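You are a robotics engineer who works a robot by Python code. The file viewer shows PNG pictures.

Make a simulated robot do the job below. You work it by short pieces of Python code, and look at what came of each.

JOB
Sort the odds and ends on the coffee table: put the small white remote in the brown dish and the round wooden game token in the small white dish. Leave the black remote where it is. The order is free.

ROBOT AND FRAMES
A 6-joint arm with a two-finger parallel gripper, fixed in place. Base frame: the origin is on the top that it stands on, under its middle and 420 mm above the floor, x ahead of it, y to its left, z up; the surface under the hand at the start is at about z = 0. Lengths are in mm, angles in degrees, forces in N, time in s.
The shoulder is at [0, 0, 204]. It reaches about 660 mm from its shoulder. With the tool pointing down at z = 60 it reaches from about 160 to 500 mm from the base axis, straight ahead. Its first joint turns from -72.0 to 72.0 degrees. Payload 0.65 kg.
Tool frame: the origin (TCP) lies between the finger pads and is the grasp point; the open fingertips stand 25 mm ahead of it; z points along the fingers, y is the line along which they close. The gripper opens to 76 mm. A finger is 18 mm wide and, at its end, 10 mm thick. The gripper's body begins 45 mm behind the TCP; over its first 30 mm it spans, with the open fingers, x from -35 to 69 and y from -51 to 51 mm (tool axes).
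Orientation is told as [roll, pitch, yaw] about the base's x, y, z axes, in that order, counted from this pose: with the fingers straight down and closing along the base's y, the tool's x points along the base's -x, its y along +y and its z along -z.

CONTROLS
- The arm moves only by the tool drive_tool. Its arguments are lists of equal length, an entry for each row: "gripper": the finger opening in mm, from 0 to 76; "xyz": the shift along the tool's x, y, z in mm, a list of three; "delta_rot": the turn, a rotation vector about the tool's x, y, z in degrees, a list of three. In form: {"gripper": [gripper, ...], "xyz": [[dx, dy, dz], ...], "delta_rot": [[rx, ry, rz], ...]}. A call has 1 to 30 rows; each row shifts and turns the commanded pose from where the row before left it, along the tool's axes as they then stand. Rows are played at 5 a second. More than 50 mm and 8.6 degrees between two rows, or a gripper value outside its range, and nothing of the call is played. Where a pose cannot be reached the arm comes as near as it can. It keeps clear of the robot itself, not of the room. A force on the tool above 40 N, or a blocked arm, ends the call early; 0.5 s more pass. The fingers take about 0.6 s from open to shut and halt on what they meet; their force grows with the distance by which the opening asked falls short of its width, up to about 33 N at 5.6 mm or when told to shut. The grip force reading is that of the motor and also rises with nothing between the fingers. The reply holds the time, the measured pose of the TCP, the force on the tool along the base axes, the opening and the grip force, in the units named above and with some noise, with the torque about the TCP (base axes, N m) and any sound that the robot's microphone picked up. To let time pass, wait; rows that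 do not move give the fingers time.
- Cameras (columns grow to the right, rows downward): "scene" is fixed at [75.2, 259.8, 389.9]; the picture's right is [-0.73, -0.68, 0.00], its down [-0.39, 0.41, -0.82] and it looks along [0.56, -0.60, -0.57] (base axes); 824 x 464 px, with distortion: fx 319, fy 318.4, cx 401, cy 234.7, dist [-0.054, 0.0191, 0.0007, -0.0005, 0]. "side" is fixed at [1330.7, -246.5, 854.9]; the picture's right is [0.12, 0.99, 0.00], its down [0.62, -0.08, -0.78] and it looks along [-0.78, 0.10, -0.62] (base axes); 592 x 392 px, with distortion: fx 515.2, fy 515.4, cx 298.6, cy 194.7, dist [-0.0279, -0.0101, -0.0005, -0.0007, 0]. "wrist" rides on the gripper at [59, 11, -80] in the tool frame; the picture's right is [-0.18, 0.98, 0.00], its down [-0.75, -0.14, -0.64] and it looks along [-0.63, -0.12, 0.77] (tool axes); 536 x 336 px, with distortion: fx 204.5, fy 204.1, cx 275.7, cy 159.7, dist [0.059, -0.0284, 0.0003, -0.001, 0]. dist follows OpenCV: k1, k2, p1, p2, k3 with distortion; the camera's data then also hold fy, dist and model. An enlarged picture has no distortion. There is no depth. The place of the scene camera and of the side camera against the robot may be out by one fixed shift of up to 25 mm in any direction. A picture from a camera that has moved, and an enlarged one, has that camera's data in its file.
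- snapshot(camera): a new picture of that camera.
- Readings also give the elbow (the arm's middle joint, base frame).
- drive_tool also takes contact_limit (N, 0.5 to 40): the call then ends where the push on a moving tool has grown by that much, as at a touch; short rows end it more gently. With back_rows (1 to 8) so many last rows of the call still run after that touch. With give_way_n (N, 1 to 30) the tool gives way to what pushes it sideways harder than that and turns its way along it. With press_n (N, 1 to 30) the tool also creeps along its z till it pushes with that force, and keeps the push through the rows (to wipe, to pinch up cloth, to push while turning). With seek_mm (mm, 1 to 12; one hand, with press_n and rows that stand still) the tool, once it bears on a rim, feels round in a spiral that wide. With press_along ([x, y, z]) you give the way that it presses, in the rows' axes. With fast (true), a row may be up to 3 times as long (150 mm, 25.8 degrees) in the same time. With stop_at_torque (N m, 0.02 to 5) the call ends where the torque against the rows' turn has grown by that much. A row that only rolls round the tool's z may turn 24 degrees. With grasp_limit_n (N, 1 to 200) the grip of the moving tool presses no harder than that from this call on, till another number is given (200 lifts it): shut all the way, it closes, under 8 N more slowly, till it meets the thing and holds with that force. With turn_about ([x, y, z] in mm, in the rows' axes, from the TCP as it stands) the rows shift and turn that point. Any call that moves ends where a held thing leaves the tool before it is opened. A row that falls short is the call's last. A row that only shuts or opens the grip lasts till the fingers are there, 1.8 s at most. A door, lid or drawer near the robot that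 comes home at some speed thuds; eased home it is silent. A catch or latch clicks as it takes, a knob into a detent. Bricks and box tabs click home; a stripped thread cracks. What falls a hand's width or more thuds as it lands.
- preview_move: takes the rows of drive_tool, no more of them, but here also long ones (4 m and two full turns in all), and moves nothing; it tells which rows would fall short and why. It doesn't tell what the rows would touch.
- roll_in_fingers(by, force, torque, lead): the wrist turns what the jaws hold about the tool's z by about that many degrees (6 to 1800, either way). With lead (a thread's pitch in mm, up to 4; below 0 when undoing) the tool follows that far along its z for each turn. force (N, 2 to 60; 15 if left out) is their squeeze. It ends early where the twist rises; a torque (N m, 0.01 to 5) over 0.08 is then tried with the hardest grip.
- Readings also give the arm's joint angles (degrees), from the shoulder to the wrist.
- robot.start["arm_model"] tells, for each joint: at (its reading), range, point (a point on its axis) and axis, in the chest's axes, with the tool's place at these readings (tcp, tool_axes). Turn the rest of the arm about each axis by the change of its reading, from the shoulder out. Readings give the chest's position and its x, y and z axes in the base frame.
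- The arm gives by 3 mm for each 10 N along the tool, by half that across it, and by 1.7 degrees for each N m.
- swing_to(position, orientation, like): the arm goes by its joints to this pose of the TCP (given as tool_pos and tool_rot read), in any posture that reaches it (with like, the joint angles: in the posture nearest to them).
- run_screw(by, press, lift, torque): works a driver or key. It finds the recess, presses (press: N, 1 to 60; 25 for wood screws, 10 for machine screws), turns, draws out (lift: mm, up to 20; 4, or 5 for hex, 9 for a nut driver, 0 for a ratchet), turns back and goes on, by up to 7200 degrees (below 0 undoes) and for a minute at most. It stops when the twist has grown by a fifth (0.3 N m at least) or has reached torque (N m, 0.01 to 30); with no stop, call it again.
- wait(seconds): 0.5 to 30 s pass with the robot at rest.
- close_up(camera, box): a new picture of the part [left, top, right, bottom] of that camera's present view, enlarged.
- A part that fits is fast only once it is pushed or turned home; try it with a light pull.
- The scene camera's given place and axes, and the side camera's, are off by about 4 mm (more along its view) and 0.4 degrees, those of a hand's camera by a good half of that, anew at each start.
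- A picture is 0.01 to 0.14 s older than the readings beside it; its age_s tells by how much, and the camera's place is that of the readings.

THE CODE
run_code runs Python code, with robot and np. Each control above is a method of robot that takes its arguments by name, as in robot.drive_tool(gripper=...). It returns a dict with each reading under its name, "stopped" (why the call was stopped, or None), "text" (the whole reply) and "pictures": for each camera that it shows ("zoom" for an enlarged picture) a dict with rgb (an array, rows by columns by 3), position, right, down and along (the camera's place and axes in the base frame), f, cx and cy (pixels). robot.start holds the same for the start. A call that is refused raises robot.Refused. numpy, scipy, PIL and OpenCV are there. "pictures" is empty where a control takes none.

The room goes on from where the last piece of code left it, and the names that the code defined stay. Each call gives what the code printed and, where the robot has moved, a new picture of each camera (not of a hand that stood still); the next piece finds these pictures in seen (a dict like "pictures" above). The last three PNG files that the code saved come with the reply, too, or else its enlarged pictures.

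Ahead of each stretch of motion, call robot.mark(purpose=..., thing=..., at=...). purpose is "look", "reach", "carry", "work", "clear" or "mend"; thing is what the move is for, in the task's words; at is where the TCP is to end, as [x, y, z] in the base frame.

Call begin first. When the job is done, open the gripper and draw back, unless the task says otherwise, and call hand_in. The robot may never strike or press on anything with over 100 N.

Request:
begin()

```text
The code runs in /workdir/runs/start0.
clock: 0.0
tool_pos: [262.8, 19.3, 277.4]
tool_rot: [0.1, -0.1, 0.0]
wrist_force: [0.1, -1.1, -0.6]
moment: [-0.01, -0.04, 0.02]
width: 76.0
grasp_force: 0.1
joint angles: [-4.1, -9.5, 0.0, 77.9, 0.0, 89.9, 4.1]
elbow: [-32.6, -2.4, 401.4]
chest position: [-0.5, -0.5, 204.3]
chest axes: [[1.0, 0.0, 0.0], [0.0, 1.0, 0.0], [0.0, 0.0, 1.0]]
at 0 s; pictures: scene, wrist, side
```

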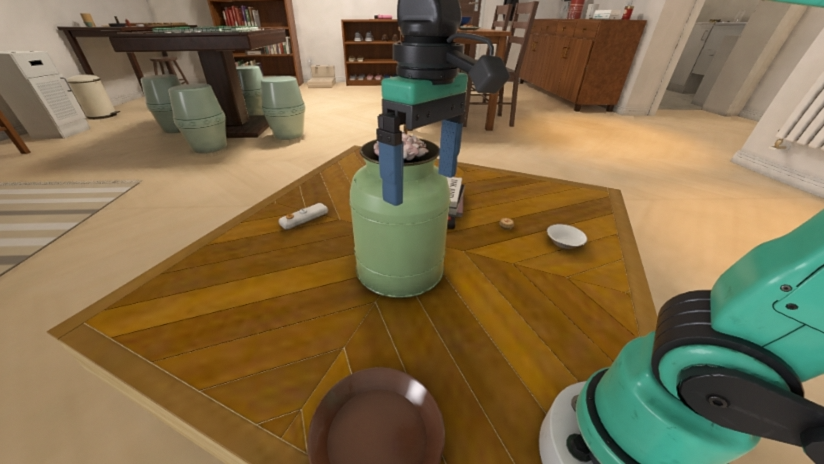

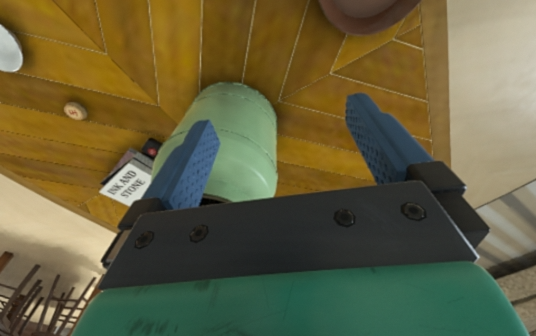

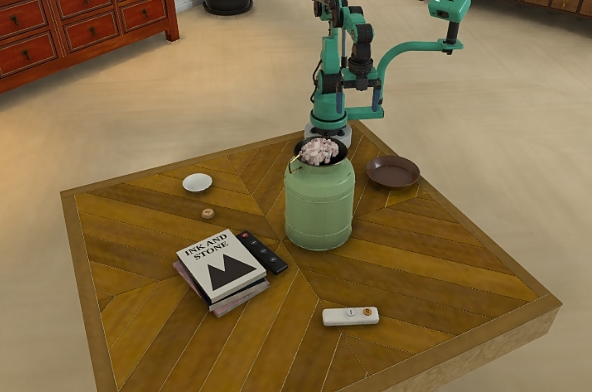

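```python
print(robot.start.keys())
print(robot.start['arm_model'])
for k,v in robot.start['pictures'].items():
    print(k,{a:b for a,b in v.items() if a!='rgb'})
from PIL import Image
Z={}
def cu(name,cam,box):
    r=robot.close_up(camera=cam,box=box)
    p=r['pictures']['zoom']; Z[name]=p
    Image.fromarray(p['rgb']).save(name+'.png')
    print(name,p['rgb'].shape,{a:b for a,b in p.items() if a!='rgb'})
    return p
cu('s_rem','side',[310,285,395,345])
cu('c_rem','scene',[265,185,345,245])
cu('s_all','side',[160,110,440,340])
```

```text
dict_keys(['stopped', 'text', 'clock', 'tool_pos', 'tool_rot', 'wrist_force', 'moment', 'width', 'grasp_force', 'joint angles', 'elbow', 'chest position', 'chest axes', 'pictures', 'arm_model'])
{'at': [-4.12, -9.53, 0.0, 77.94, 0.05, 89.93, 4.12], 'range': [[-69.0, 69.0], [-52.0, 84.0], [0.0, 0.0], [28.0, 167.0], [-164.0, 164.0], [-115.0, 115.0], [-172.0, 172.0]], 'point': [[0.0, 0.0, -104.0], [0.0, 0.0, 0.0], [-9.9, -0.7, 59.2], [-33.0, -2.4, 197.3], [162.1, 11.7, 239.0], [261.8, 18.9, 239.0], [261.9, 18.9, 180.0]], 'axis': [[0.0, 0.0, -1.0], [0.0, 0.0, 0.0], [0.0, 0.0, 0.0], [0.0, 0.0, 0.0], [0.9974, 0.0719, 0.0], [-0.0719, 0.9974, 0.0008], [0.0011, 0.0009, -1.0]], 'slides': [False, False, False, False, False, False, False], 'tcp': [262.0, 19.0, 73.0], 'tool_axes': [[-1.0, -0.0001, -0.0011], [-0.0001, 1.0, 0.0009], [0.0011, 0.0009, -1.0]]}
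scene {'position': array([ 75.2, 259.8, 389.9]), 'right': array([-0.7294, -0.6841,  0.    ]), 'down': array([-0.3871,  0.4128, -0.8245]), 'along': array([ 0.564 , -0.6014, -0.5659]), 'f': 319.0, 'cx': 401.0, 'cy': 234.7, 'fy': 318.4, 'dist': array([-0.054 ,  0.0191,  0.0007, -0.0005,  0.    ]), 'model': 'radial', 'age_s': 0.035}
wrist {'position': array([202.7,  30.5, 356.7]), 'right': array([0.1819, 0.9833, 0.0011]), 'down': array([ 0.7526, -0.14  ,  0.6434]), 'along': array([ 0.6327, -0.1162, -0.7655]), 'f': 204.5, 'cx': 275.7, 'cy': 159.7, 'fy': 204.1, 'dist': array([ 0.059 , -0.0284,  0.0003, -0.001 ,  0.    ]), 'model': 'radial', 'age_s': 0.036}
side {'position': array([1330.7, -246.5,  854.9]), 'right': array([0.122 , 0.9925, 0.    ]), 'down': array([ 0.6166, -0.0758, -0.7836]), 'along': array([-0.7778,  0.0956, -0.6212]), 'f': 515.2, 'cx': 298.6, 'cy': 194.7, 'fy': 515.4, 'dist': array([-0.0279, -0.0101, -0.0005, -0.0007,  0.    ]), 'model': 'radial', 'age_s': 0.101}
s_rem (393, 592, 3) {'position': array([1330.7, -246.5,  854.9]), 'right': array([0.122 , 0.9925, 0.    ]), 'down': array([ 0.6166, -0.0758, -0.7836]), 'along': array([-0.7778,  0.0956, -0.6212]), 'f': 3342.2, 'cx': -55.4, 'cy': -586.5, 'age_s': 0.101}
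c_rem (460, 824, 3) {'position': array([ 75.2, 259.8, 389.9]), 'right': array([-0.7294, -0.6841,  0.    ]), 'down': array([-0.3871,  0.4128, -0.8245]), 'along': array([ 0.564 , -0.6014, -0.5659]), 'f': 2417.4, 'cx': 1145.0, 'cy': 381.2, 'age_s': 0.035}
s_all (393, 592, 3) {'position': array([1330.7, -246.5,  854.9]), 'right': array([0.122 , 0.9925, 0.    ]), 'down': array([ 0.6166, -0.0758, -0.7836]), 'along': array([-0.7778,  0.0956, -0.6212]), 'f': 875.5, 'cx': 293.3, 'cy': 144.2, 'age_s': 0.101}
at 0 s; pictures: s_rem.png, c_rem.png, s_all.png
```

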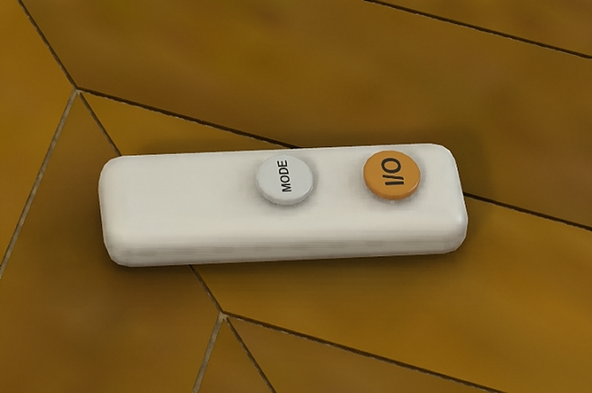

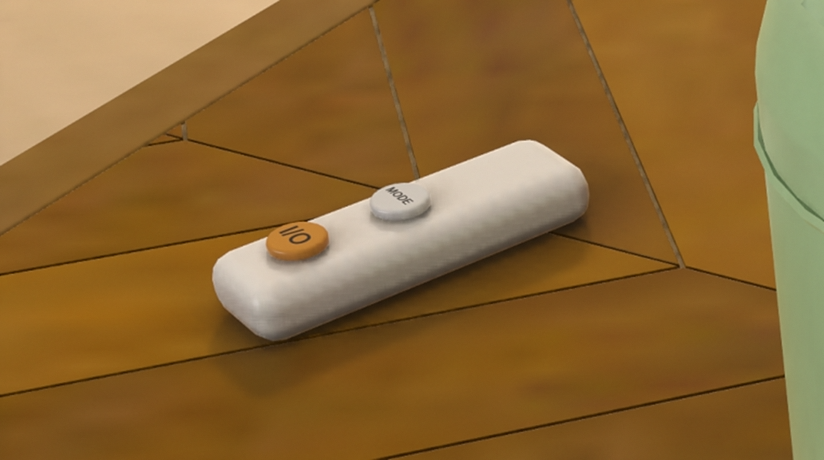

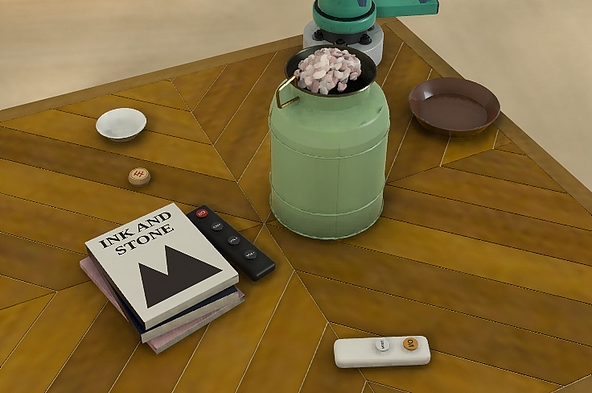

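```python
cu('s_tok','side',[170,165,260,225])
cu('c_tok','scene',[485,200,605,265])
cu('w_tok','wrist',[0,15,170,135])
```

```text
s_tok (393, 592, 3) {'position': array([1330.7, -246.5,  854.9]), 'right': array([0.122 , 0.9925, 0.    ]), 'down': array([ 0.6166, -0.0758, -0.7836]), 'along': array([-0.7778,  0.0956, -0.6212]), 'f': 3365.3, 'cx': 842.7, 'cy': 194.0, 'age_s': 0.101}
c_tok (460, 824, 3) {'position': array([ 75.2, 259.8, 389.9]), 'right': array([-0.7294, -0.6841,  0.    ]), 'down': array([-0.3871,  0.4128, -0.8245]), 'along': array([ 0.564 , -0.6014, -0.5659]), 'f': 2119.2, 'cx': -560.5, 'cy': 245.5, 'age_s': 0.035}
w_tok (332, 536, 3) {'position': array([202.7,  30.5, 356.7]), 'right': array([0.1819, 0.9833, 0.0011]), 'down': array([ 0.7526, -0.14  ,  0.6434]), 'along': array([ 0.6327, -0.1162, -0.7655]), 'f': 546.4, 'cx': 780.6, 'cy': 395.9, 'age_s': 0.036}
at 0 s; pictures: s_tok.png, c_tok.png, w_tok.png
```

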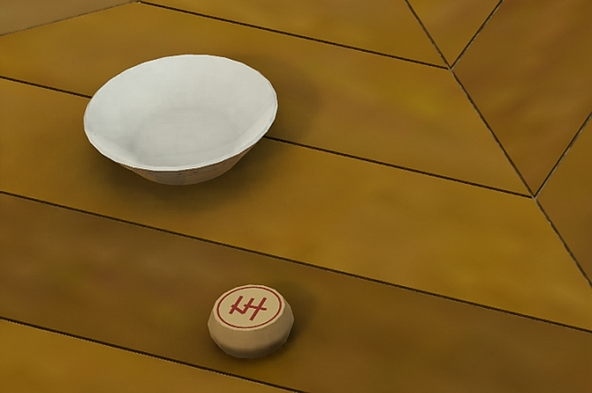

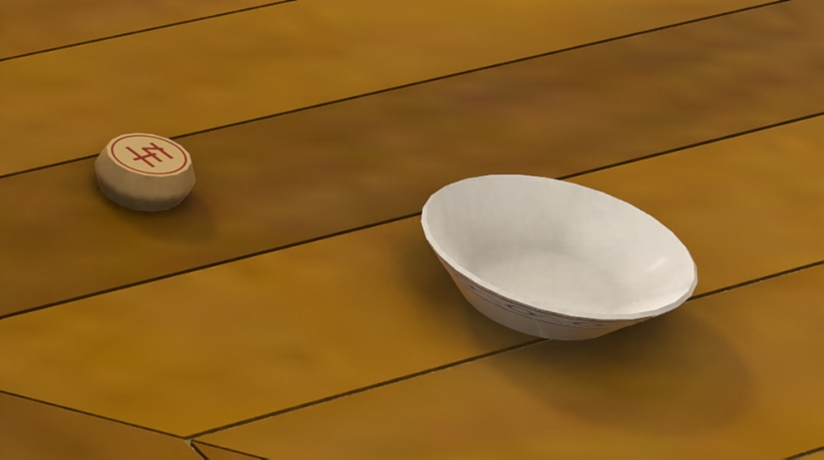

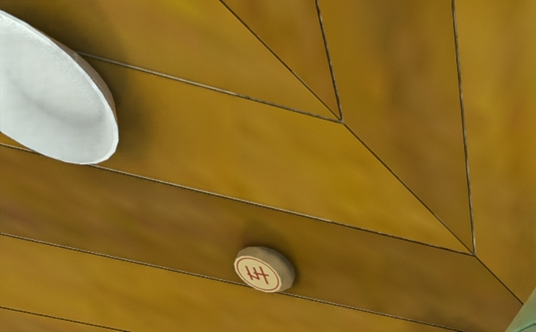

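```python
cu('s_dish','side',[350,145,440,205])
cu('c_dish','scene',[280,355,475,464])
cu('w_dish','wrist',[300,0,450,95])
```

```text
s_dish (393, 592, 3) {'position': array([1330.7, -246.5,  854.9]), 'right': array([0.122 , 0.9925, 0.    ]), 'down': array([ 0.6166, -0.0758, -0.7836]), 'along': array([-0.7778,  0.0956, -0.6212]), 'f': 3360.6, 'cx': -334.5, 'cy': 324.8, 'age_s': 0.101}
c_dish (460, 824, 3) {'position': array([ 75.2, 259.8, 389.9]), 'right': array([-0.7294, -0.6841,  0.    ]), 'down': array([-0.3871,  0.4128, -0.8245]), 'along': array([ 0.564 , -0.6014, -0.5659]), 'f': 1281.1, 'cx': 508.8, 'cy': -487.6, 'age_s': 0.035}
w_dish (332, 536, 3) {'position': array([202.7,  30.5, 356.7]), 'right': array([0.1819, 0.9833, 0.0011]), 'down': array([ 0.7526, -0.14  ,  0.6434]), 'along': array([ 0.6327, -0.1162, -0.7655]), 'f': 729.3, 'cx': -77.5, 'cy': 557.1, 'age_s': 0.036}
at 0 s; pictures: s_dish.png, c_dish.png, w_dish.png
```

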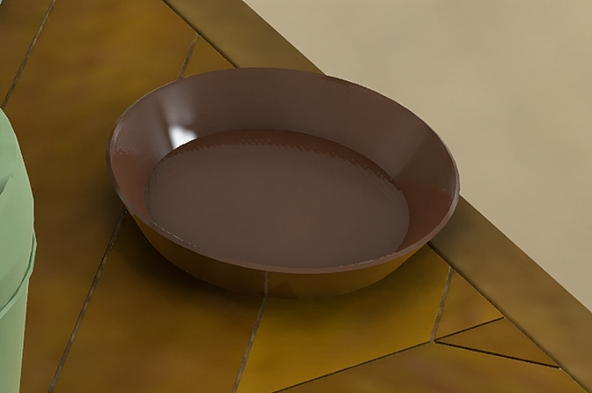

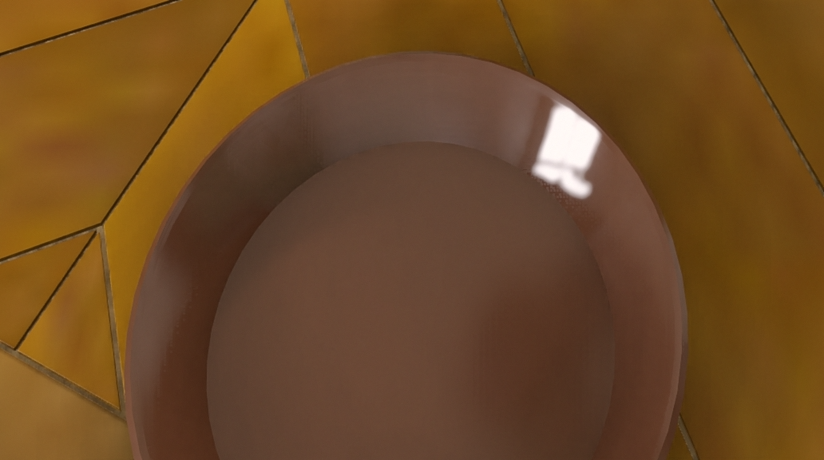

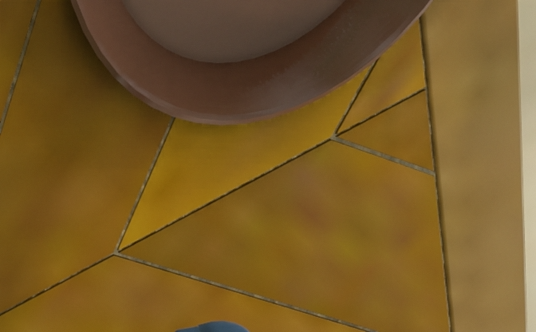

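```python
cu('s_vase','side',[240,120,420,260])
cu('c_vase','scene',[280,110,540,310])
cu('s_rob','side',[280,0,490,160])
```

```text
s_vase (393, 592, 3) {'position': array([1330.7, -246.5,  854.9]), 'right': array([0.122 , 0.9925, 0.    ]), 'down': array([ 0.6166, -0.0758, -0.7836]), 'along': array([-0.7778,  0.0956, -0.6212]), 'f': 1440.8, 'cx': 207.6, 'cy': 209.3, 'age_s': 0.101}
c_vase (460, 824, 3) {'position': array([ 75.2, 259.8, 389.9]), 'right': array([-0.7294, -0.6841,  0.    ]), 'down': array([-0.3871,  0.4128, -0.8245]), 'along': array([ 0.564 , -0.6014, -0.5659]), 'f': 720.7, 'cx': 390.7, 'cy': 287.5, 'age_s': 0.035}
s_rob (393, 592, 3) {'position': array([1330.7, -246.5,  854.9]), 'right': array([0.122 , 0.9925, 0.    ]), 'down': array([ 0.6166, -0.0758, -0.7836]), 'along': array([-0.7778,  0.0956, -0.6212]), 'f': 1251.4, 'cx': 83.8, 'cy': 476.7, 'age_s': 0.101}
at 0 s; pictures: s_vase.png, c_vase.png, s_rob.png
```

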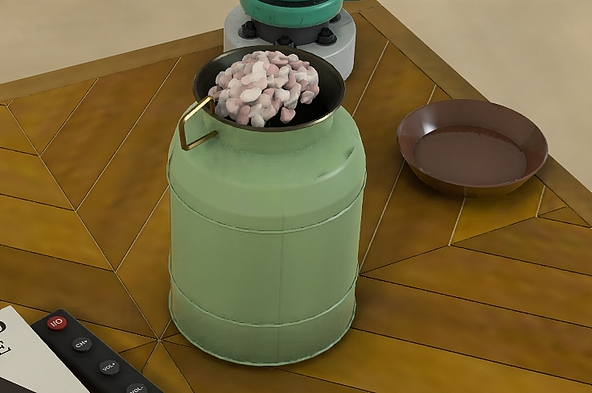

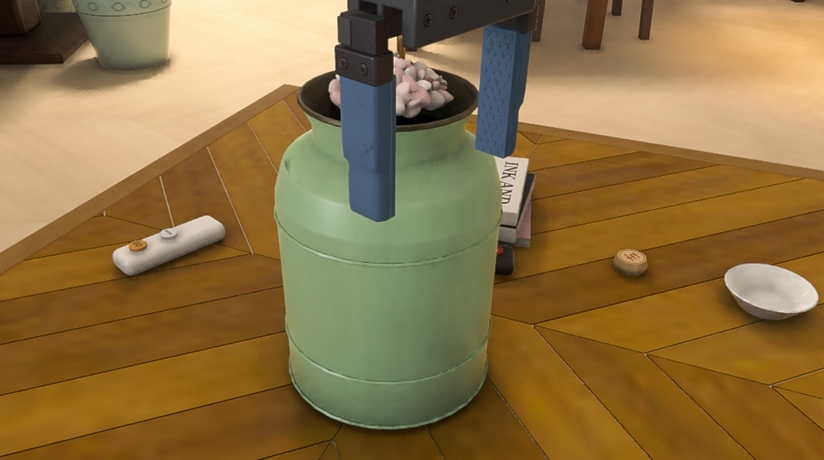

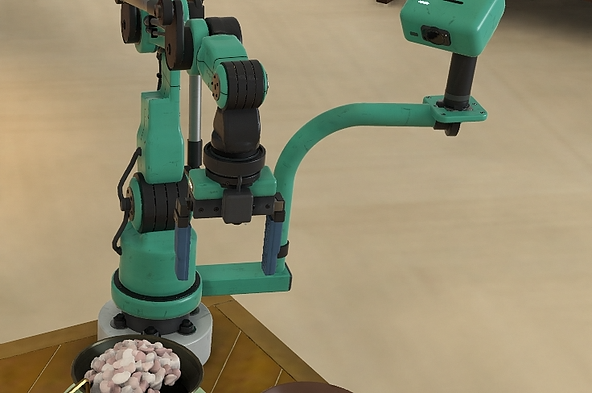

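```python
import cv2
def ray(p,u,v):
    if 'dist' in p and p.get('dist') is not None:
        K=np.array([[p['f'],0,p['cx']],[0,p.get('fy',p['f']),p['cy']],[0,0,1]])
        x,y=cv2.undistortPointsIter(np.array([[[u,v]]],float),K,np.array(p['dist']),None,None,(3,100,1e-9))[0,0]
    else:
        x,y=(u-p['cx'])/p['f'],(v-p['cy'])/p['f']
    d=x*p['right']+y*p['down']+p['along']
    return np.array(p['position'],float),d/np.linalg.norm(d)
def onz(p,u,v,z=0,off=0):
    o,d=ray(p,u,v); o=o+off
    return o+d*(z-o[2])/d[2]
def tri(rs):
    A=np.zeros((3,3));b=np.zeros(3)
    for o,d in rs:
        M=np.eye(3)-np.outer(d,d);A+=M;b+=M@o
    x=np.linalg.solve(A,b)
    return x,[round(float(np.linalg.norm(np.cross(x-o,d))),1) for o,d in rs]
np.set_printoptions(precision=1,suppress=True)
S0=robot.start['pictures']
Z['scene']=S0['scene'];Z['side']=S0['side'];Z['wrist']=S0['wrist']
F={'A':[('c_dish',101,226),('w_dish',333,137),('s_dish',434,342)],
'B':[('scene',345,347),('w_dish',117,253),('s_vase',450,245)],
'C':[('c_tok',188,439),('w_tok',474,254),('s_tok',534,197)],
'D':[('c_vase',771,386),('w_tok',342,122),('s_tok',451,68)],
'tok':[('c_tok',149,154),('w_tok',258,273),('s_tok',249,306)],
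'E':[('c_rem',681,266),('s_rem',78,90)],
'io':[('c_rem',297,237),('s_rem',391,172)],
'mode':[('c_rem',400,196),('s_rem',285,177)]}
for k,l in F.items():
    print(k,[onz(Z[n],u,v) for n,u,v in l],tri([ray(Z[n],u,v) for n,u,v in l]))
```

```text
A [array([296. , 201.3,   0. ]), array([297.4, 193.2,   0. ]), array([309.6, 194. ,   0. ])] (array([300.1, 198.6,  -8.7]), [1.6, 1.3, 0.7])
B [array([327.4, 108.2,   0. ]), array([329.5, 101.1,   0. ]), array([340.5, 101.4,   0. ])] (array([332.3, 104. ,  -7.8]), [1.1, 1.4, 0.7])
C [array([ 240. , -229.9,    0. ]), array([ 330.8, -210.9,    0. ]), array([ 246.9, -240.3,    0. ])] (array([ 279.3, -223.6,   11.6]), [41.4, 51.5, 20.1])
D [array([ 147.7, -260.7,    0. ]), array([ 238.5, -243.1,    0. ]), array([ 153.4, -271.2,    0. ])] (array([ 188.7, -257.2,    7.3]), [41.7, 52.3, 20.0])
tok [array([ 322.6, -363.9,    0. ]), array([ 316. , -370.8,    0. ]), array([ 302.1, -354.8,    0. ])] (array([ 314.7, -353.7,   10.4]), [4.5, 4.6, 0.2])
E [array([ 610.1, -102.8,    0. ]), array([ 620.2, -115.1,   -0. ])] (array([ 617.4, -111.5,   -5.6]), [3.2, 3.2])
io [array([711.3, -31.5,   0. ]), array([665.7, -20.8,   0. ])] (array([681.2, -22. ,  17.8]), [3.9, 3.9])
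mode [array([710. , -67.6,   0. ]), array([663.5, -54.9,   0. ])] (array([679.5, -55.8,  18.2]), [3.5, 3.5])
at 0 s; pictures: none, as the robot has not moved
```

```python
def proj(p,X):
    X=np.atleast_2d(np.array(X,float))-p['position']
    c=np.stack([X@p['right'],X@p['down'],X@p['along']],1)
    x=c[:,0]/c[:,2];y=c[:,1]/c[:,2]
    if p.get('dist') is not None:
        k1,k2,p1,p2,k3=p['dist'];r2=x*x+y*y;g=1+k1*r2+k2*r2*r2+k3*r2**3
        x,y=x*g+2*p1*x*y+p2*(r2+2*x*x),y*g+p1*(r2+2*y*y)+2*p2*x*y
    return np.stack([p['f']*x+p['cx'],p.get('fy',p['f'])*y+p['cy']],1)
tips=[[262.8,19.3+43,252.4],[262.8,19.3-43,252.4]]
for n in ['c_vase','s_rob','wrist']: print(n,proj(Z[n],tips))
print(tri([ray(Z['c_vase'],374,214),ray(Z['s_rob'],269,272)]),tri([ray(Z['c_vase'],496,151),ray(Z['s_rob'],182,278)]))
def rect(p,z=0,x0=-50,x1=950,y0=-700,y1=400,s=1.0):
    xs=np.arange(x1,x0,-s);ys=np.arange(y1,y0,-s)
    X,Y=np.meshgrid(xs,ys,indexing='ij')
    P=np.stack([X.ravel(),Y.ravel(),np.full(X.size,z)],1)
    uv=proj(p,P).astype(np.float32)
    d=(P-p['position']);c=(d@p['along'])/np.linalg.norm(d,axis=1)
    uv[c<0.5]=-10
    return cv2.remap(p['rgb'],uv[:,0].reshape(X.shape),uv[:,1].reshape(X.shape),cv2.INTER_CUBIC)
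for n in ['scene','side','wrist']:
    Image.fromarray(rect(Z[n])).save('r_'+n+'.png')
```

```text
c_vase [[386.6 190.3]
 [506.9 132.3]]
s_rob [[262.4 264.1]
 [176.5 269.3]]
wrist [[351.7 112.2]
 [205.2 136. ]]
(array([263.5,  69.4, 243.6]), [0.1, 0.1]) (array([264.7, -18.3, 243.6]), [0.2, 0.2])
at 0 s; pictures: r_scene.png, r_side.png, r_wrist.png
```

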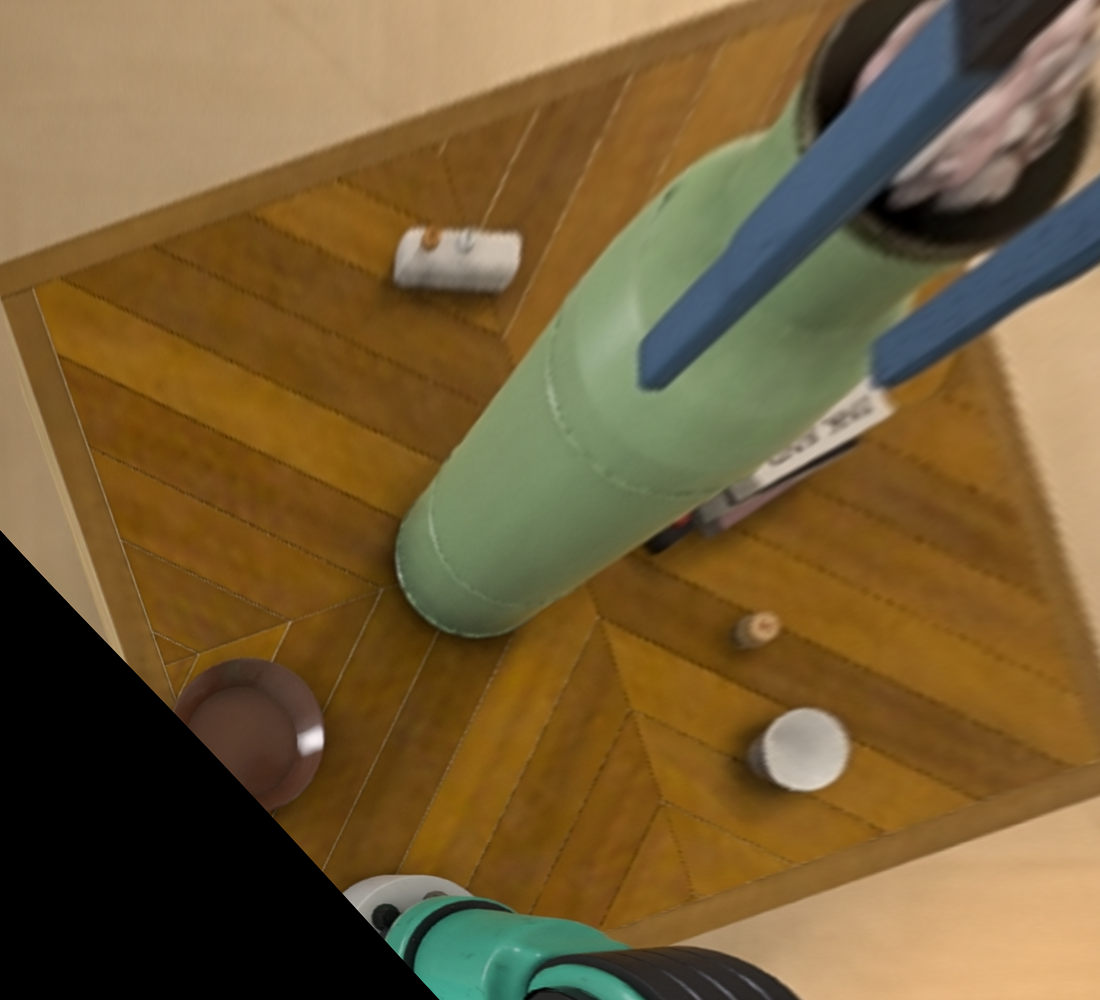

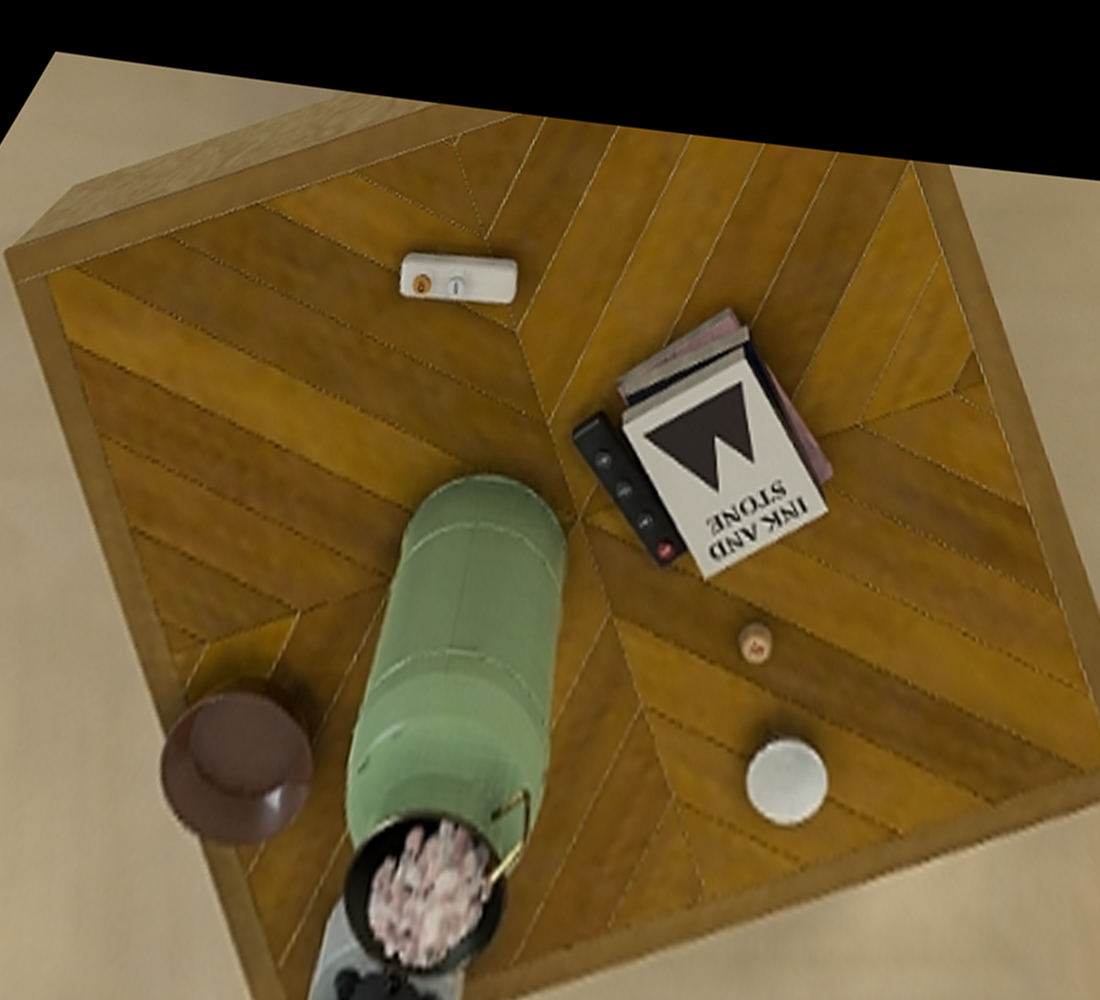

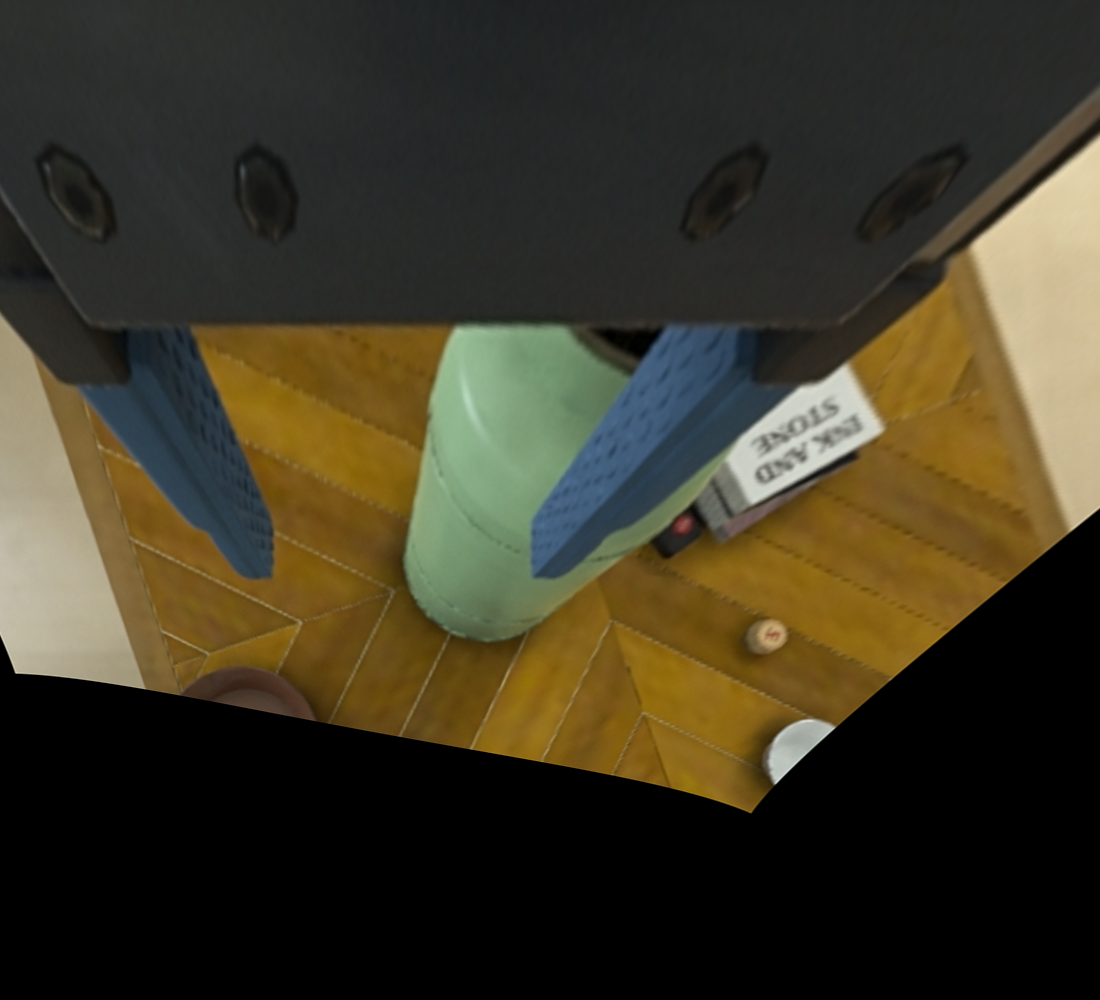

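```python
from scipy.spatial.transform import Rotation as Rot, Slerp
R0=np.diag([-1.,1,-1])
def Rrpy(r,p,y): return Rot.from_euler('xyz',[r,p,y],degrees=True).as_matrix()@R0
def rpy(R): return Rot.from_matrix(R@R0).as_euler('xyz',degrees=True)
cur=dict(p=np.array(robot.start['tool_pos'],float),R=Rrpy(*robot.start['tool_rot']),g=76.)
def rows(poses,p=None,R=None):
    p=cur['p'] if p is None else p;R=cur['R'] if R is None else R
    o=dict(gripper=[],xyz=[],delta_rot=[])
    for P,Q,g in poses:
        o['gripper'].append(float(g));o['xyz'].append((R.T@(np.array(P,float)-p)).tolist())
        o['delta_rot'].append(Rot.from_matrix(R.T@Q).as_rotvec(degrees=True).tolist())
        p=np.array(P,float);R=Q
    return o
def pv(poses):
    try: return robot.preview_move(**rows(poses))['text']
    except robot.Refused as e: return 'REFUSED '+str(e)
for P,o in [([678,-65,25],(0,0,90)),([678,-65,25],(0,-45,0)),([678,-65,25],(0,-75,-5)),([640,-10,30],(0,-75,0)),([620,60,30],(0,-70,5)),([600,60,30],(0,-45,5)),([640,60,130],(0,-90,5)),([313,-358,27],(0,0,-49)),([185,-385,35],(0,0,-60))]:
    print(P,o,pv([(P,Rrpy(*o),76)]),'\n')
```

```text
[678, -65, 25] (0, 0, 90) would fall short: row 1 (row 1: the arm is stretched; short by 228.0 mm and 42.0 degrees; no clear posture reaches the last pose from here) 

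[678, -65, 25] (0, -45, 0) would fall short: row 1 (row 1: joint 2 at its end (1 is at the shoulder); short by 99.0 mm and 8.0 degrees; no clear posture reaches the last pose from here) 

[678, -65, 25] (0, -75, -5) would fall short: row 1 (row 1: joint 2 at its end (1 is at the shoulder); short by 66.0 mm and 10.0 degrees; no clear posture reaches the last pose from here) 

[640, -10, 30] (0, -75, 0) would fall short: row 1 (row 1: joint 2 at its end (1 is at the shoulder); short by 32.0 mm and 5.0 degrees; no clear posture reaches the last pose from here) 

[620, 60, 30] (0, -70, 5) would fall short: row 1 (row 1: joint 2 at its end (1 is at the shoulder); short by 16.0 mm and 2.0 degrees; no clear posture reaches the last pose from here) 

[600, 60, 30] (0, -45, 5) every row is in reach 

[640, 60, 130] (0, -90, 5) every row is in reach 

[313, -358, 27] (0, 0, -49) every row is in reach 

[185, -385, 35] (0, 0, -60) every row is in reach
at 0 s; pictures: scene, wrist, side
```

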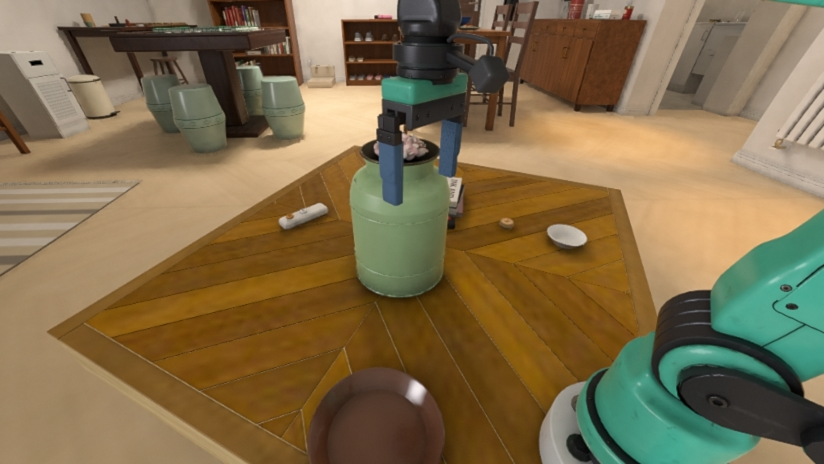

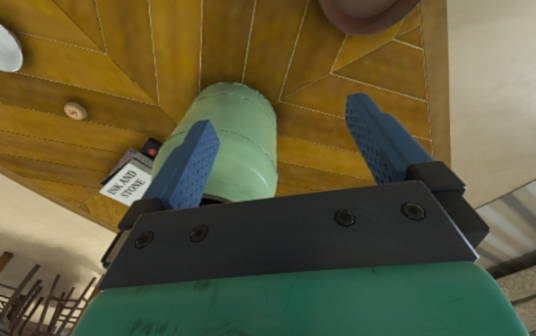

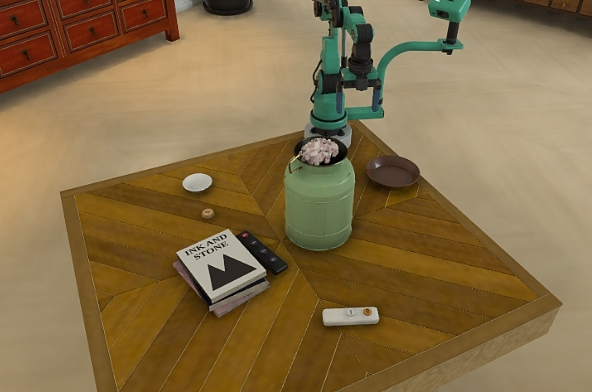

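```python
from scipy.optimize import least_squares
def camof(n): return {'c':'scene','s':'side','w':'wrist'}[n[0]] if n not in('scene','side','wrist') else n
def fromrect(n,c,r): return (n,)+tuple(proj(Z[n],[950-r,400-c,0])[0])
OB={'A':(0,[('c_dish',101,226),('w_dish',333,137),('s_dish',434,342)]),
'B':(0,[fromrect('scene',290,622),('w_dish',117,253),('s_vase',450,245)]),
'C':(0,[('c_tok',188,439),('w_tok',342,122),('s_tok',534,197)]),
'G':(0,[('c_vase',536,325),('w_tok',474,254),('s_vase',115,271)]),
'D':(0,[('c_vase',771,386),('s_tok',451,68)]),
'E':(0,[('c_rem',681,266),('s_rem',78,90)]),
'I':(0,[('c_rem',184,139),fromrect('side',456,143)]),
'J':(0,[('c_dish',16,349),('w_dish',425,90),('s_dish',503,317)]),
'L':(0,[fromrect('scene',34,290),fromrect('side',48,273)]),
'tok':(None,F['tok']),'io':(None,F['io']),'mode':(None,F['mode']),
'f1':(tips[0],[('c_vase',374,214),('s_rob',269,272)]),'f2':(tips[1],[('c_vase',496,151),('s_rob',182,278)])}
keys=list(OB)
def adj(p,dp,dr):
    q=dict(p);M=Rot.from_rotvec(dr,degrees=True).as_matrix()
    q['position']=np.array(p['position'])+dp
    for a in('right','down','along'): q[a]=M@p[a]
    return q
def unpack(x):
    sh=x[:3];return {'scene':(sh+x[3:6],x[6:9]),'side':(sh+x[9:12],x[12:15]),'wrist':(x[15:18],x[18:21])}
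def res(x):
    c=unpack(x);r=list(x[:3]/15)+list(x[3:6]/2.5)+list(x[6:9]/.25)+list(x[9:12]/2.5)+list(x[12:15]/.25)+list(x[15:18]/1.5)+list(x[18:21]/.18)
    for i,k in enumerate(keys):
        X=x[21+3*i:24+3*i];con,l=OB[k]
        if con==0: r.append(X[2]/.3)
        elif con is not None: r+=list((X-con)/1.5)
        for n,u,v in l:
            cm=camof(n);q=adj(Z[n],*c[cm]);r+=list((proj(q,X)[0]-[u,v])*Z[cm]['f']/Z[n]['f']/.35)
    return np.array(r)
x0=np.r_[np.zeros(21),np.concatenate([tri([ray(Z[n],u,v) for n,u,v in OB[k][1]])[0] for k in keys])]
sol=least_squares(res,x0);CAL=unpack(sol.x)
np.set_printoptions(precision=2,suppress=True)
print(sol.cost,CAL)
for i,k in enumerate(keys): print(k,sol.x[21+3*i:24+3*i])
def C(n): 
    return adj(Z[n],*CAL[camof(n)])
def fitcircle(obs,x0,zfix=None):
    def f(x):
        r=[]
        for n,pts in obs.items():
            q=C(n) if isinstance(n,str) else n
            for u,v in pts:
                P=onz(q,u,v,x[2]);r.append(np.hypot(P[0]-x[0],P[1]-x[1])-x[3])
        if zfix is not None:r.append((x[2]-zfix)*100)
        return r
    s=least_squares(f,x0);return s.x,np.abs(s.fun).max()
print('white rim',fitcircle({'s_tok':[(84,122),(190,55),(277,103),(170,170),(110,80),(240,152),(250,68),(105,156)],'c_tok':[(422,216),(505,175),(696,275),(610,320),(470,283),(630,205)],'w_tok':[(118,135),(85,164),(60,46)]},[185,-385,20,39]))
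print('brown rim',fitcircle({'s_dish':[(107,160),(255,68),(460,188),(305,273),(150,93),(400,103),(160,236),(420,245)],'c_dish':[(420,52),(688,330),(125,385),(225,140),(600,125)],'w_dish':[(220,124),(72,0),(432,0),(120,78)]},[215,155,28,70]))
print('brown floor',fitcircle({'s_dish':[(148,195),(260,129),(409,215),(370,162),(180,146)],'c_dish':[(420,141),(613,345),(207,385),(280,203),(560,200)],'w_dish':[(225,63),(122,0),(343,0)]},[215,155,5,55]))
print('vase mouth',fitcircle({'s_vase':[(193,87),(345,88),(268,131),(268,45)],'c_vase':[(297,98),(479,97),(410,130),(440,70)]},[392,-85,230,50]))
print('vase base',fitcircle({'s_vase':[(262,366),(185,335),(345,335),(220,359),(310,358)],'c_vase':[(390,430),(310,403),(470,400),(340,422),(440,421)]},[392,-85,0,80]))
print('vase ring',fitcircle({'s_vase':[(265,232),(185,205),(350,207),(220,226),(310,227)],'c_vase':[(390,265),(300,240),(470,247),(340,259),(440,260)]},[392,-85,130,80]))
print('flower top',tri([ray(C('s_vase'),266,66),ray(C('c_vase'),398,56)]))
```

```text
14.600016811294951 {'scene': (array([ 2.15, -5.82,  6.39]), array([-0.08,  0.17, -0.44])), 'side': (array([ 1.97, -3.34,  9.62]), array([ 0.18, -0.08,  0.27])), 'wrist': (array([ 0.52, -0.97,  1.67]), array([-0.08, -0.1 , -0.07]))}
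A [299.54 192.47   0.06]
B [331.42  99.62   0.05]
C [ 239.69 -246.15    0.01]
G [ 331.84 -214.5    -0.02]
D [ 145.9  -277.3    -0.03]
E [ 615.22 -117.86    0.03]
I [803.4  -56.34  -0.06]
J [287.96 227.07   0.06]
L [668.7  356.23  -0.05]
tok [ 313.33 -359.39   14.22]
io [679.12 -28.34  24.01]
mode [677.31 -62.18  24.28]
f1 [262.11  63.56 251.14]
f2 [262.95 -23.94 250.9 ]
white rim (array([ 190.93, -389.35,   19.76,   39.89]), np.float64(1.8759545019428998))
brown rim (array([205.88, 151.34,  25.56,  74.66]), np.float64(1.5909757038442223))
brown floor (array([206.86, 150.83,   6.54,  55.68]), np.float64(0.9698963762572461))
vase mouth (array([392.24, -87.07, 231.89,  60.79]), np.float64(2.2995619478408855))
vase base (array([393.05, -86.72,   3.03,  80.93]), np.float64(0.9177720089729178))
vase ring (array([393.26, -88.49, 148.04,  79.34]), np.float64(1.6297302199962473))
flower top (array([393.09, -92.68, 254.01]), [2.4, 2.4])
at 0 s; pictures: none, as the robot has not moved
```

```python
from scipy.interpolate import PchipInterpolator, CubicSpline
from scipy.spatial.transform import RotationSpline
np.set_printoptions(precision=1,suppress=True)
def path(wps,v=36.,w=7.,ramp=3,start=None):
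    s0=start or (cur['p'],cur['R'],cur['g'])
    W=[s0]+[(np.array(p,float),R,g) for p,R,g in wps]
    P=np.array([x[0] for x in W]);Q=Rot.from_matrix([x[1] for x in W]);G=np.array([x[2] for x in W],float)
    d=np.maximum(np.maximum(np.linalg.norm(np.diff(P,axis=0),axis=1)/v,np.degrees((Q[:-1].inv()*Q[1:]).magnitude())/w),1e-3)
    t=np.r_[0,np.cumsum(d)]
    fp=PchipInterpolator(t,P);fq=RotationSpline(t,Q) if len(W)>2 else Slerp(t,Q);fg=PchipInterpolator(t,G)
    tt=np.linspace(0,t[-1],600);pp=fp(tt);qq=fq(tt)
    s=np.r_[0,np.cumsum(np.maximum(np.linalg.norm(np.diff(pp,axis=0),axis=1)/v,np.degrees((qq[:-1].inv()*qq[1:]).magnitude())/w)+1e-9)]
    n=1
    while True:
        k=np.arange(n);prof=np.minimum(1,np.minimum((k+.6)/ramp,(n-k-.4)/ramp))
        if prof.sum()>=s[-1]:break
        n+=1
    ts=np.clip(np.interp(np.cumsum(prof)/prof.sum()*s[-1],s,tt),0,t[-1])
    return [(fp(x),fq(x).as_matrix(),float(np.clip(fg(x),0,76))) for x in ts]
last={}
def go(poses,**kw):
    global last
    r=robot.drive_tool(**rows(poses),**kw);last=r
    cur['p'],cur['R'],cur['g']=np.array(poses[-1][0],float),poses[-1][1],poses[-1][2]
    print(r['text']);print('cmd',cur['p'],rpy(cur['R']))
    if r['stopped']:
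        print('STOPPED',r['stopped']);cur['p']=np.array(r['tool_pos'],float);cur['R']=Rrpy(*r['tool_rot'])
    return r
Rt=Rrpy(0,0,-50)
ps=path([([250,-130,272],Rrpy(0,0,-22),70),([292,-300,185],Rrpy(0,0,-45),58),([313.3,-359.4,85],Rt,56)])
print(len(ps),pv(ps))
print(min(np.hypot(p[0][0]-393,p[0][1]+87) for p in ps))
robot.mark(purpose='reach',thing='round wooden game token',at=[313,-359,29])
r=go(ps)
```

```text
16 every row is in reach
142.35499934536915
clock: 3.6
tool_pos: [312.1, -360.7, 84.4]
tool_rot: [-0.3, 0.0, -49.8]
wrist_force: [-0.3, -0.7, 0.8]
moment: [0.0, 0.0, -0.01]
width: 55.0
grasp_force: 0.1
joint angles: [49.0, 64.7, 0.0, 101.1, -0.3, 90.0, 0.8]
elbow: [118.4, -138.3, 288.6]
joints allow a turn about the tool's z of: [170.0, -170.0]
chest position: [-0.5, -0.5, 204.3]
chest axes: [[1.0, 0.0, 0.0], [0.0, 1.0, 0.0], [0.0, 0.0, 1.0]]
cmd [ 313.3 -359.4   85. ] [  0.   0. -50.]
at 4 s; pictures: scene, wrist, side
```

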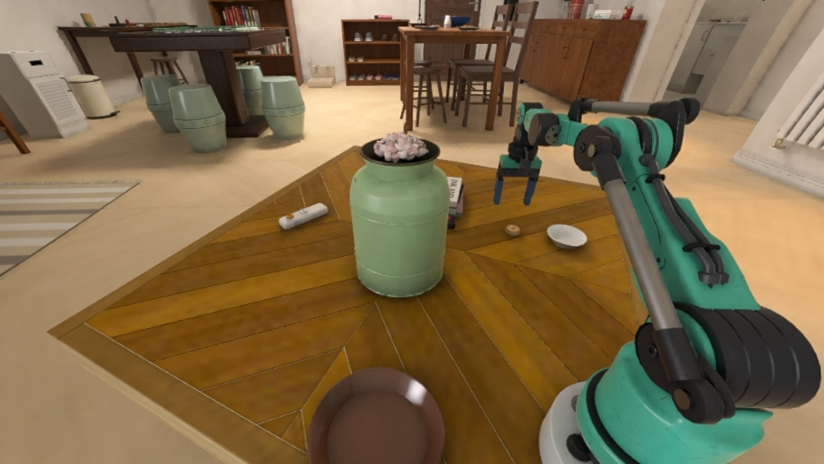

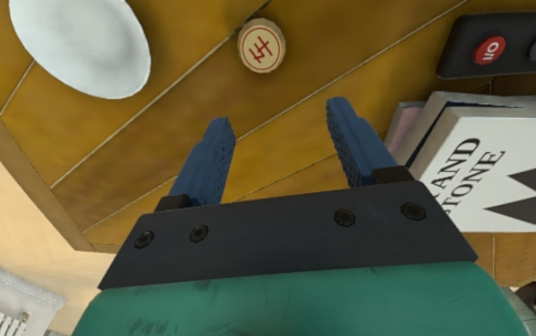

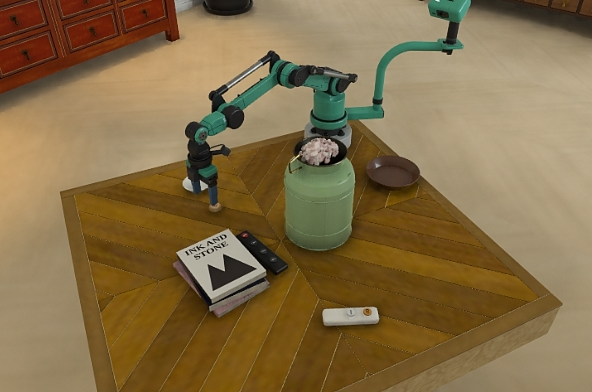

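```python
Rs=Rrpy(*robot.start['tool_rot'])
def CW(p):
    # wrist calibration carried with the camera
    M0=np.array([Z['wrist'][a] for a in('right','down','along')]).T;M=np.array([p[a] for a in('right','down','along')]).T
    T=M@M0.T
    return adj(p,T@CAL['wrist'][0],T@CAL['wrist'][1])
def C(n): return CW(Z[n]) if camof(n)=='wrist' else adj(Z[n],*CAL[camof(n)])
def cu(name,cam,box):
    r=robot.close_up(camera=cam,box=box)
    p=r['pictures']['zoom']; Z[name]=p
    Image.fromarray(p['rgb']).save(name+'.png');return p
Z['w1']=seen['wrist']
cu('w_tok2','wrist',[200,5,330,87]);cu('c_tok2','scene',[470,180,620,265]);cu('w_wd','wrist',[0,0,180,112]);
print(onz(C('w1'),262,49,14.2),onz(Z['w1'],262,49,14.2))
```

```text
[ 290.5 -341.5   14.2] [ 290.9 -339.8   14.2]
at 4 s; pictures: w_tok2.png, c_tok2.png, w_wd.png
```

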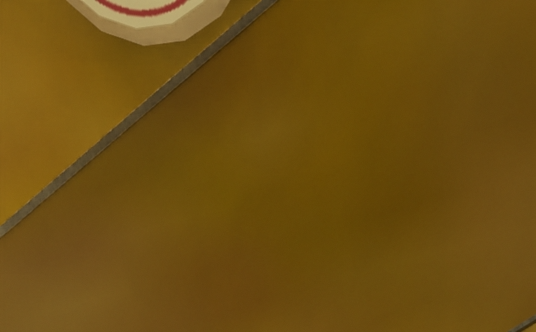

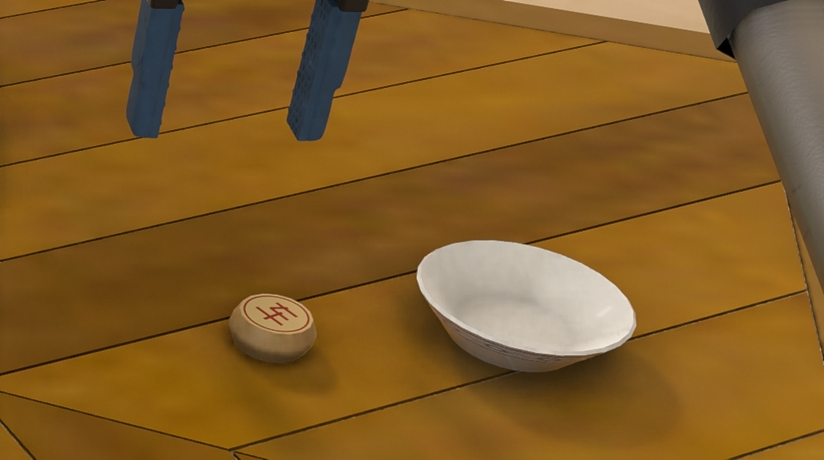

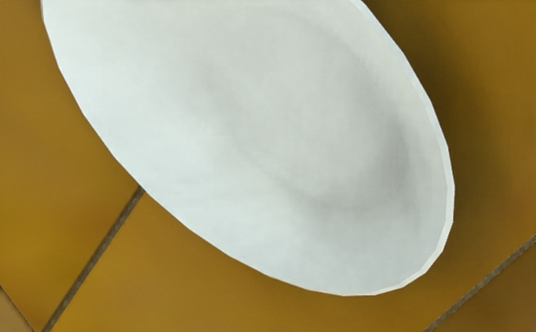

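```python
for n in ['w1','w_tok2','w_wd','c_tok2']:
    print(n,{a:(np.round(b,3).tolist() if not isinstance(b,str) else b) for a,b in Z[n].items() if a!='rgb'})
for n in ['w_tok2','w_wd']:
    print(n,[proj(Z['w1'],onz(Z[n],u,v))[0] for u,v in [(0,0),(536,332)]])
print(onz(C('c_tok2'),276,313,14.2))
print(tri([ray(C('c_tok2'),276,313),ray(C('w1'),262,49)]))
r=robot.snapshot(camera='wrist');print(r['text']);Z['w2']=r['pictures']['wrist']
Image.fromarray(Z['w2']['rgb']).resize((1608,1008),Image.LANCZOS).save('w2.png')
cu('s_tok2','side',[170,165,260,225]);cu('s_all2','side',[160,110,440,340]);
```

```text
w1 {'position': [283.5, -307.0, 164.6], 'right': [0.869, 0.495, -0.006], 'down': [0.381, -0.662, 0.645], 'along': [0.315, -0.563, -0.764], 'f': 204.5, 'cx': 275.7, 'cy': 159.7, 'fy': 204.1, 'dist': [0.059, -0.028, 0.0, -0.001, 0.0], 'model': 'radial', 'age_s': 0.055}
w_tok2 {'position': [283.5, -306.9, 164.7], 'right': [0.869, 0.495, -0.006], 'down': [0.381, -0.662, 0.645], 'along': [0.316, -0.563, -0.764], 'f': 851.5, 'cx': 311.1, 'cy': 630.8, 'age_s': 0.055}
w_wd {'position': [283.5, -306.9, 164.7], 'right': [0.869, 0.495, -0.006], 'down': [0.381, -0.662, 0.645], 'along': [0.316, -0.563, -0.764], 'f': 565.1, 'cx': 791.4, 'cy': 460.0, 'age_s': 0.055}
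c_tok2 {'position': [75.2, 259.8, 389.9], 'right': [-0.729, -0.684, 0.0], 'down': [-0.387, 0.413, -0.824], 'along': [0.564, -0.601, -0.566], 'f': 1682.9, 'cx': -362.8, 'cy': 296.5, 'age_s': 0.054}
w_tok2 [array([198.8,   4.3]), array([330.3,  87.4])]
w_wd [array([-0.3,  0.1]), array([181.9, 112.8])]
[ 260.5 -318.9   14.2]
(array([ 281.6, -350.1,   -9.1]), [10.6, 10.6])
taken
at 4 s; pictures: w2.png, s_tok2.png, s_all2.png
```

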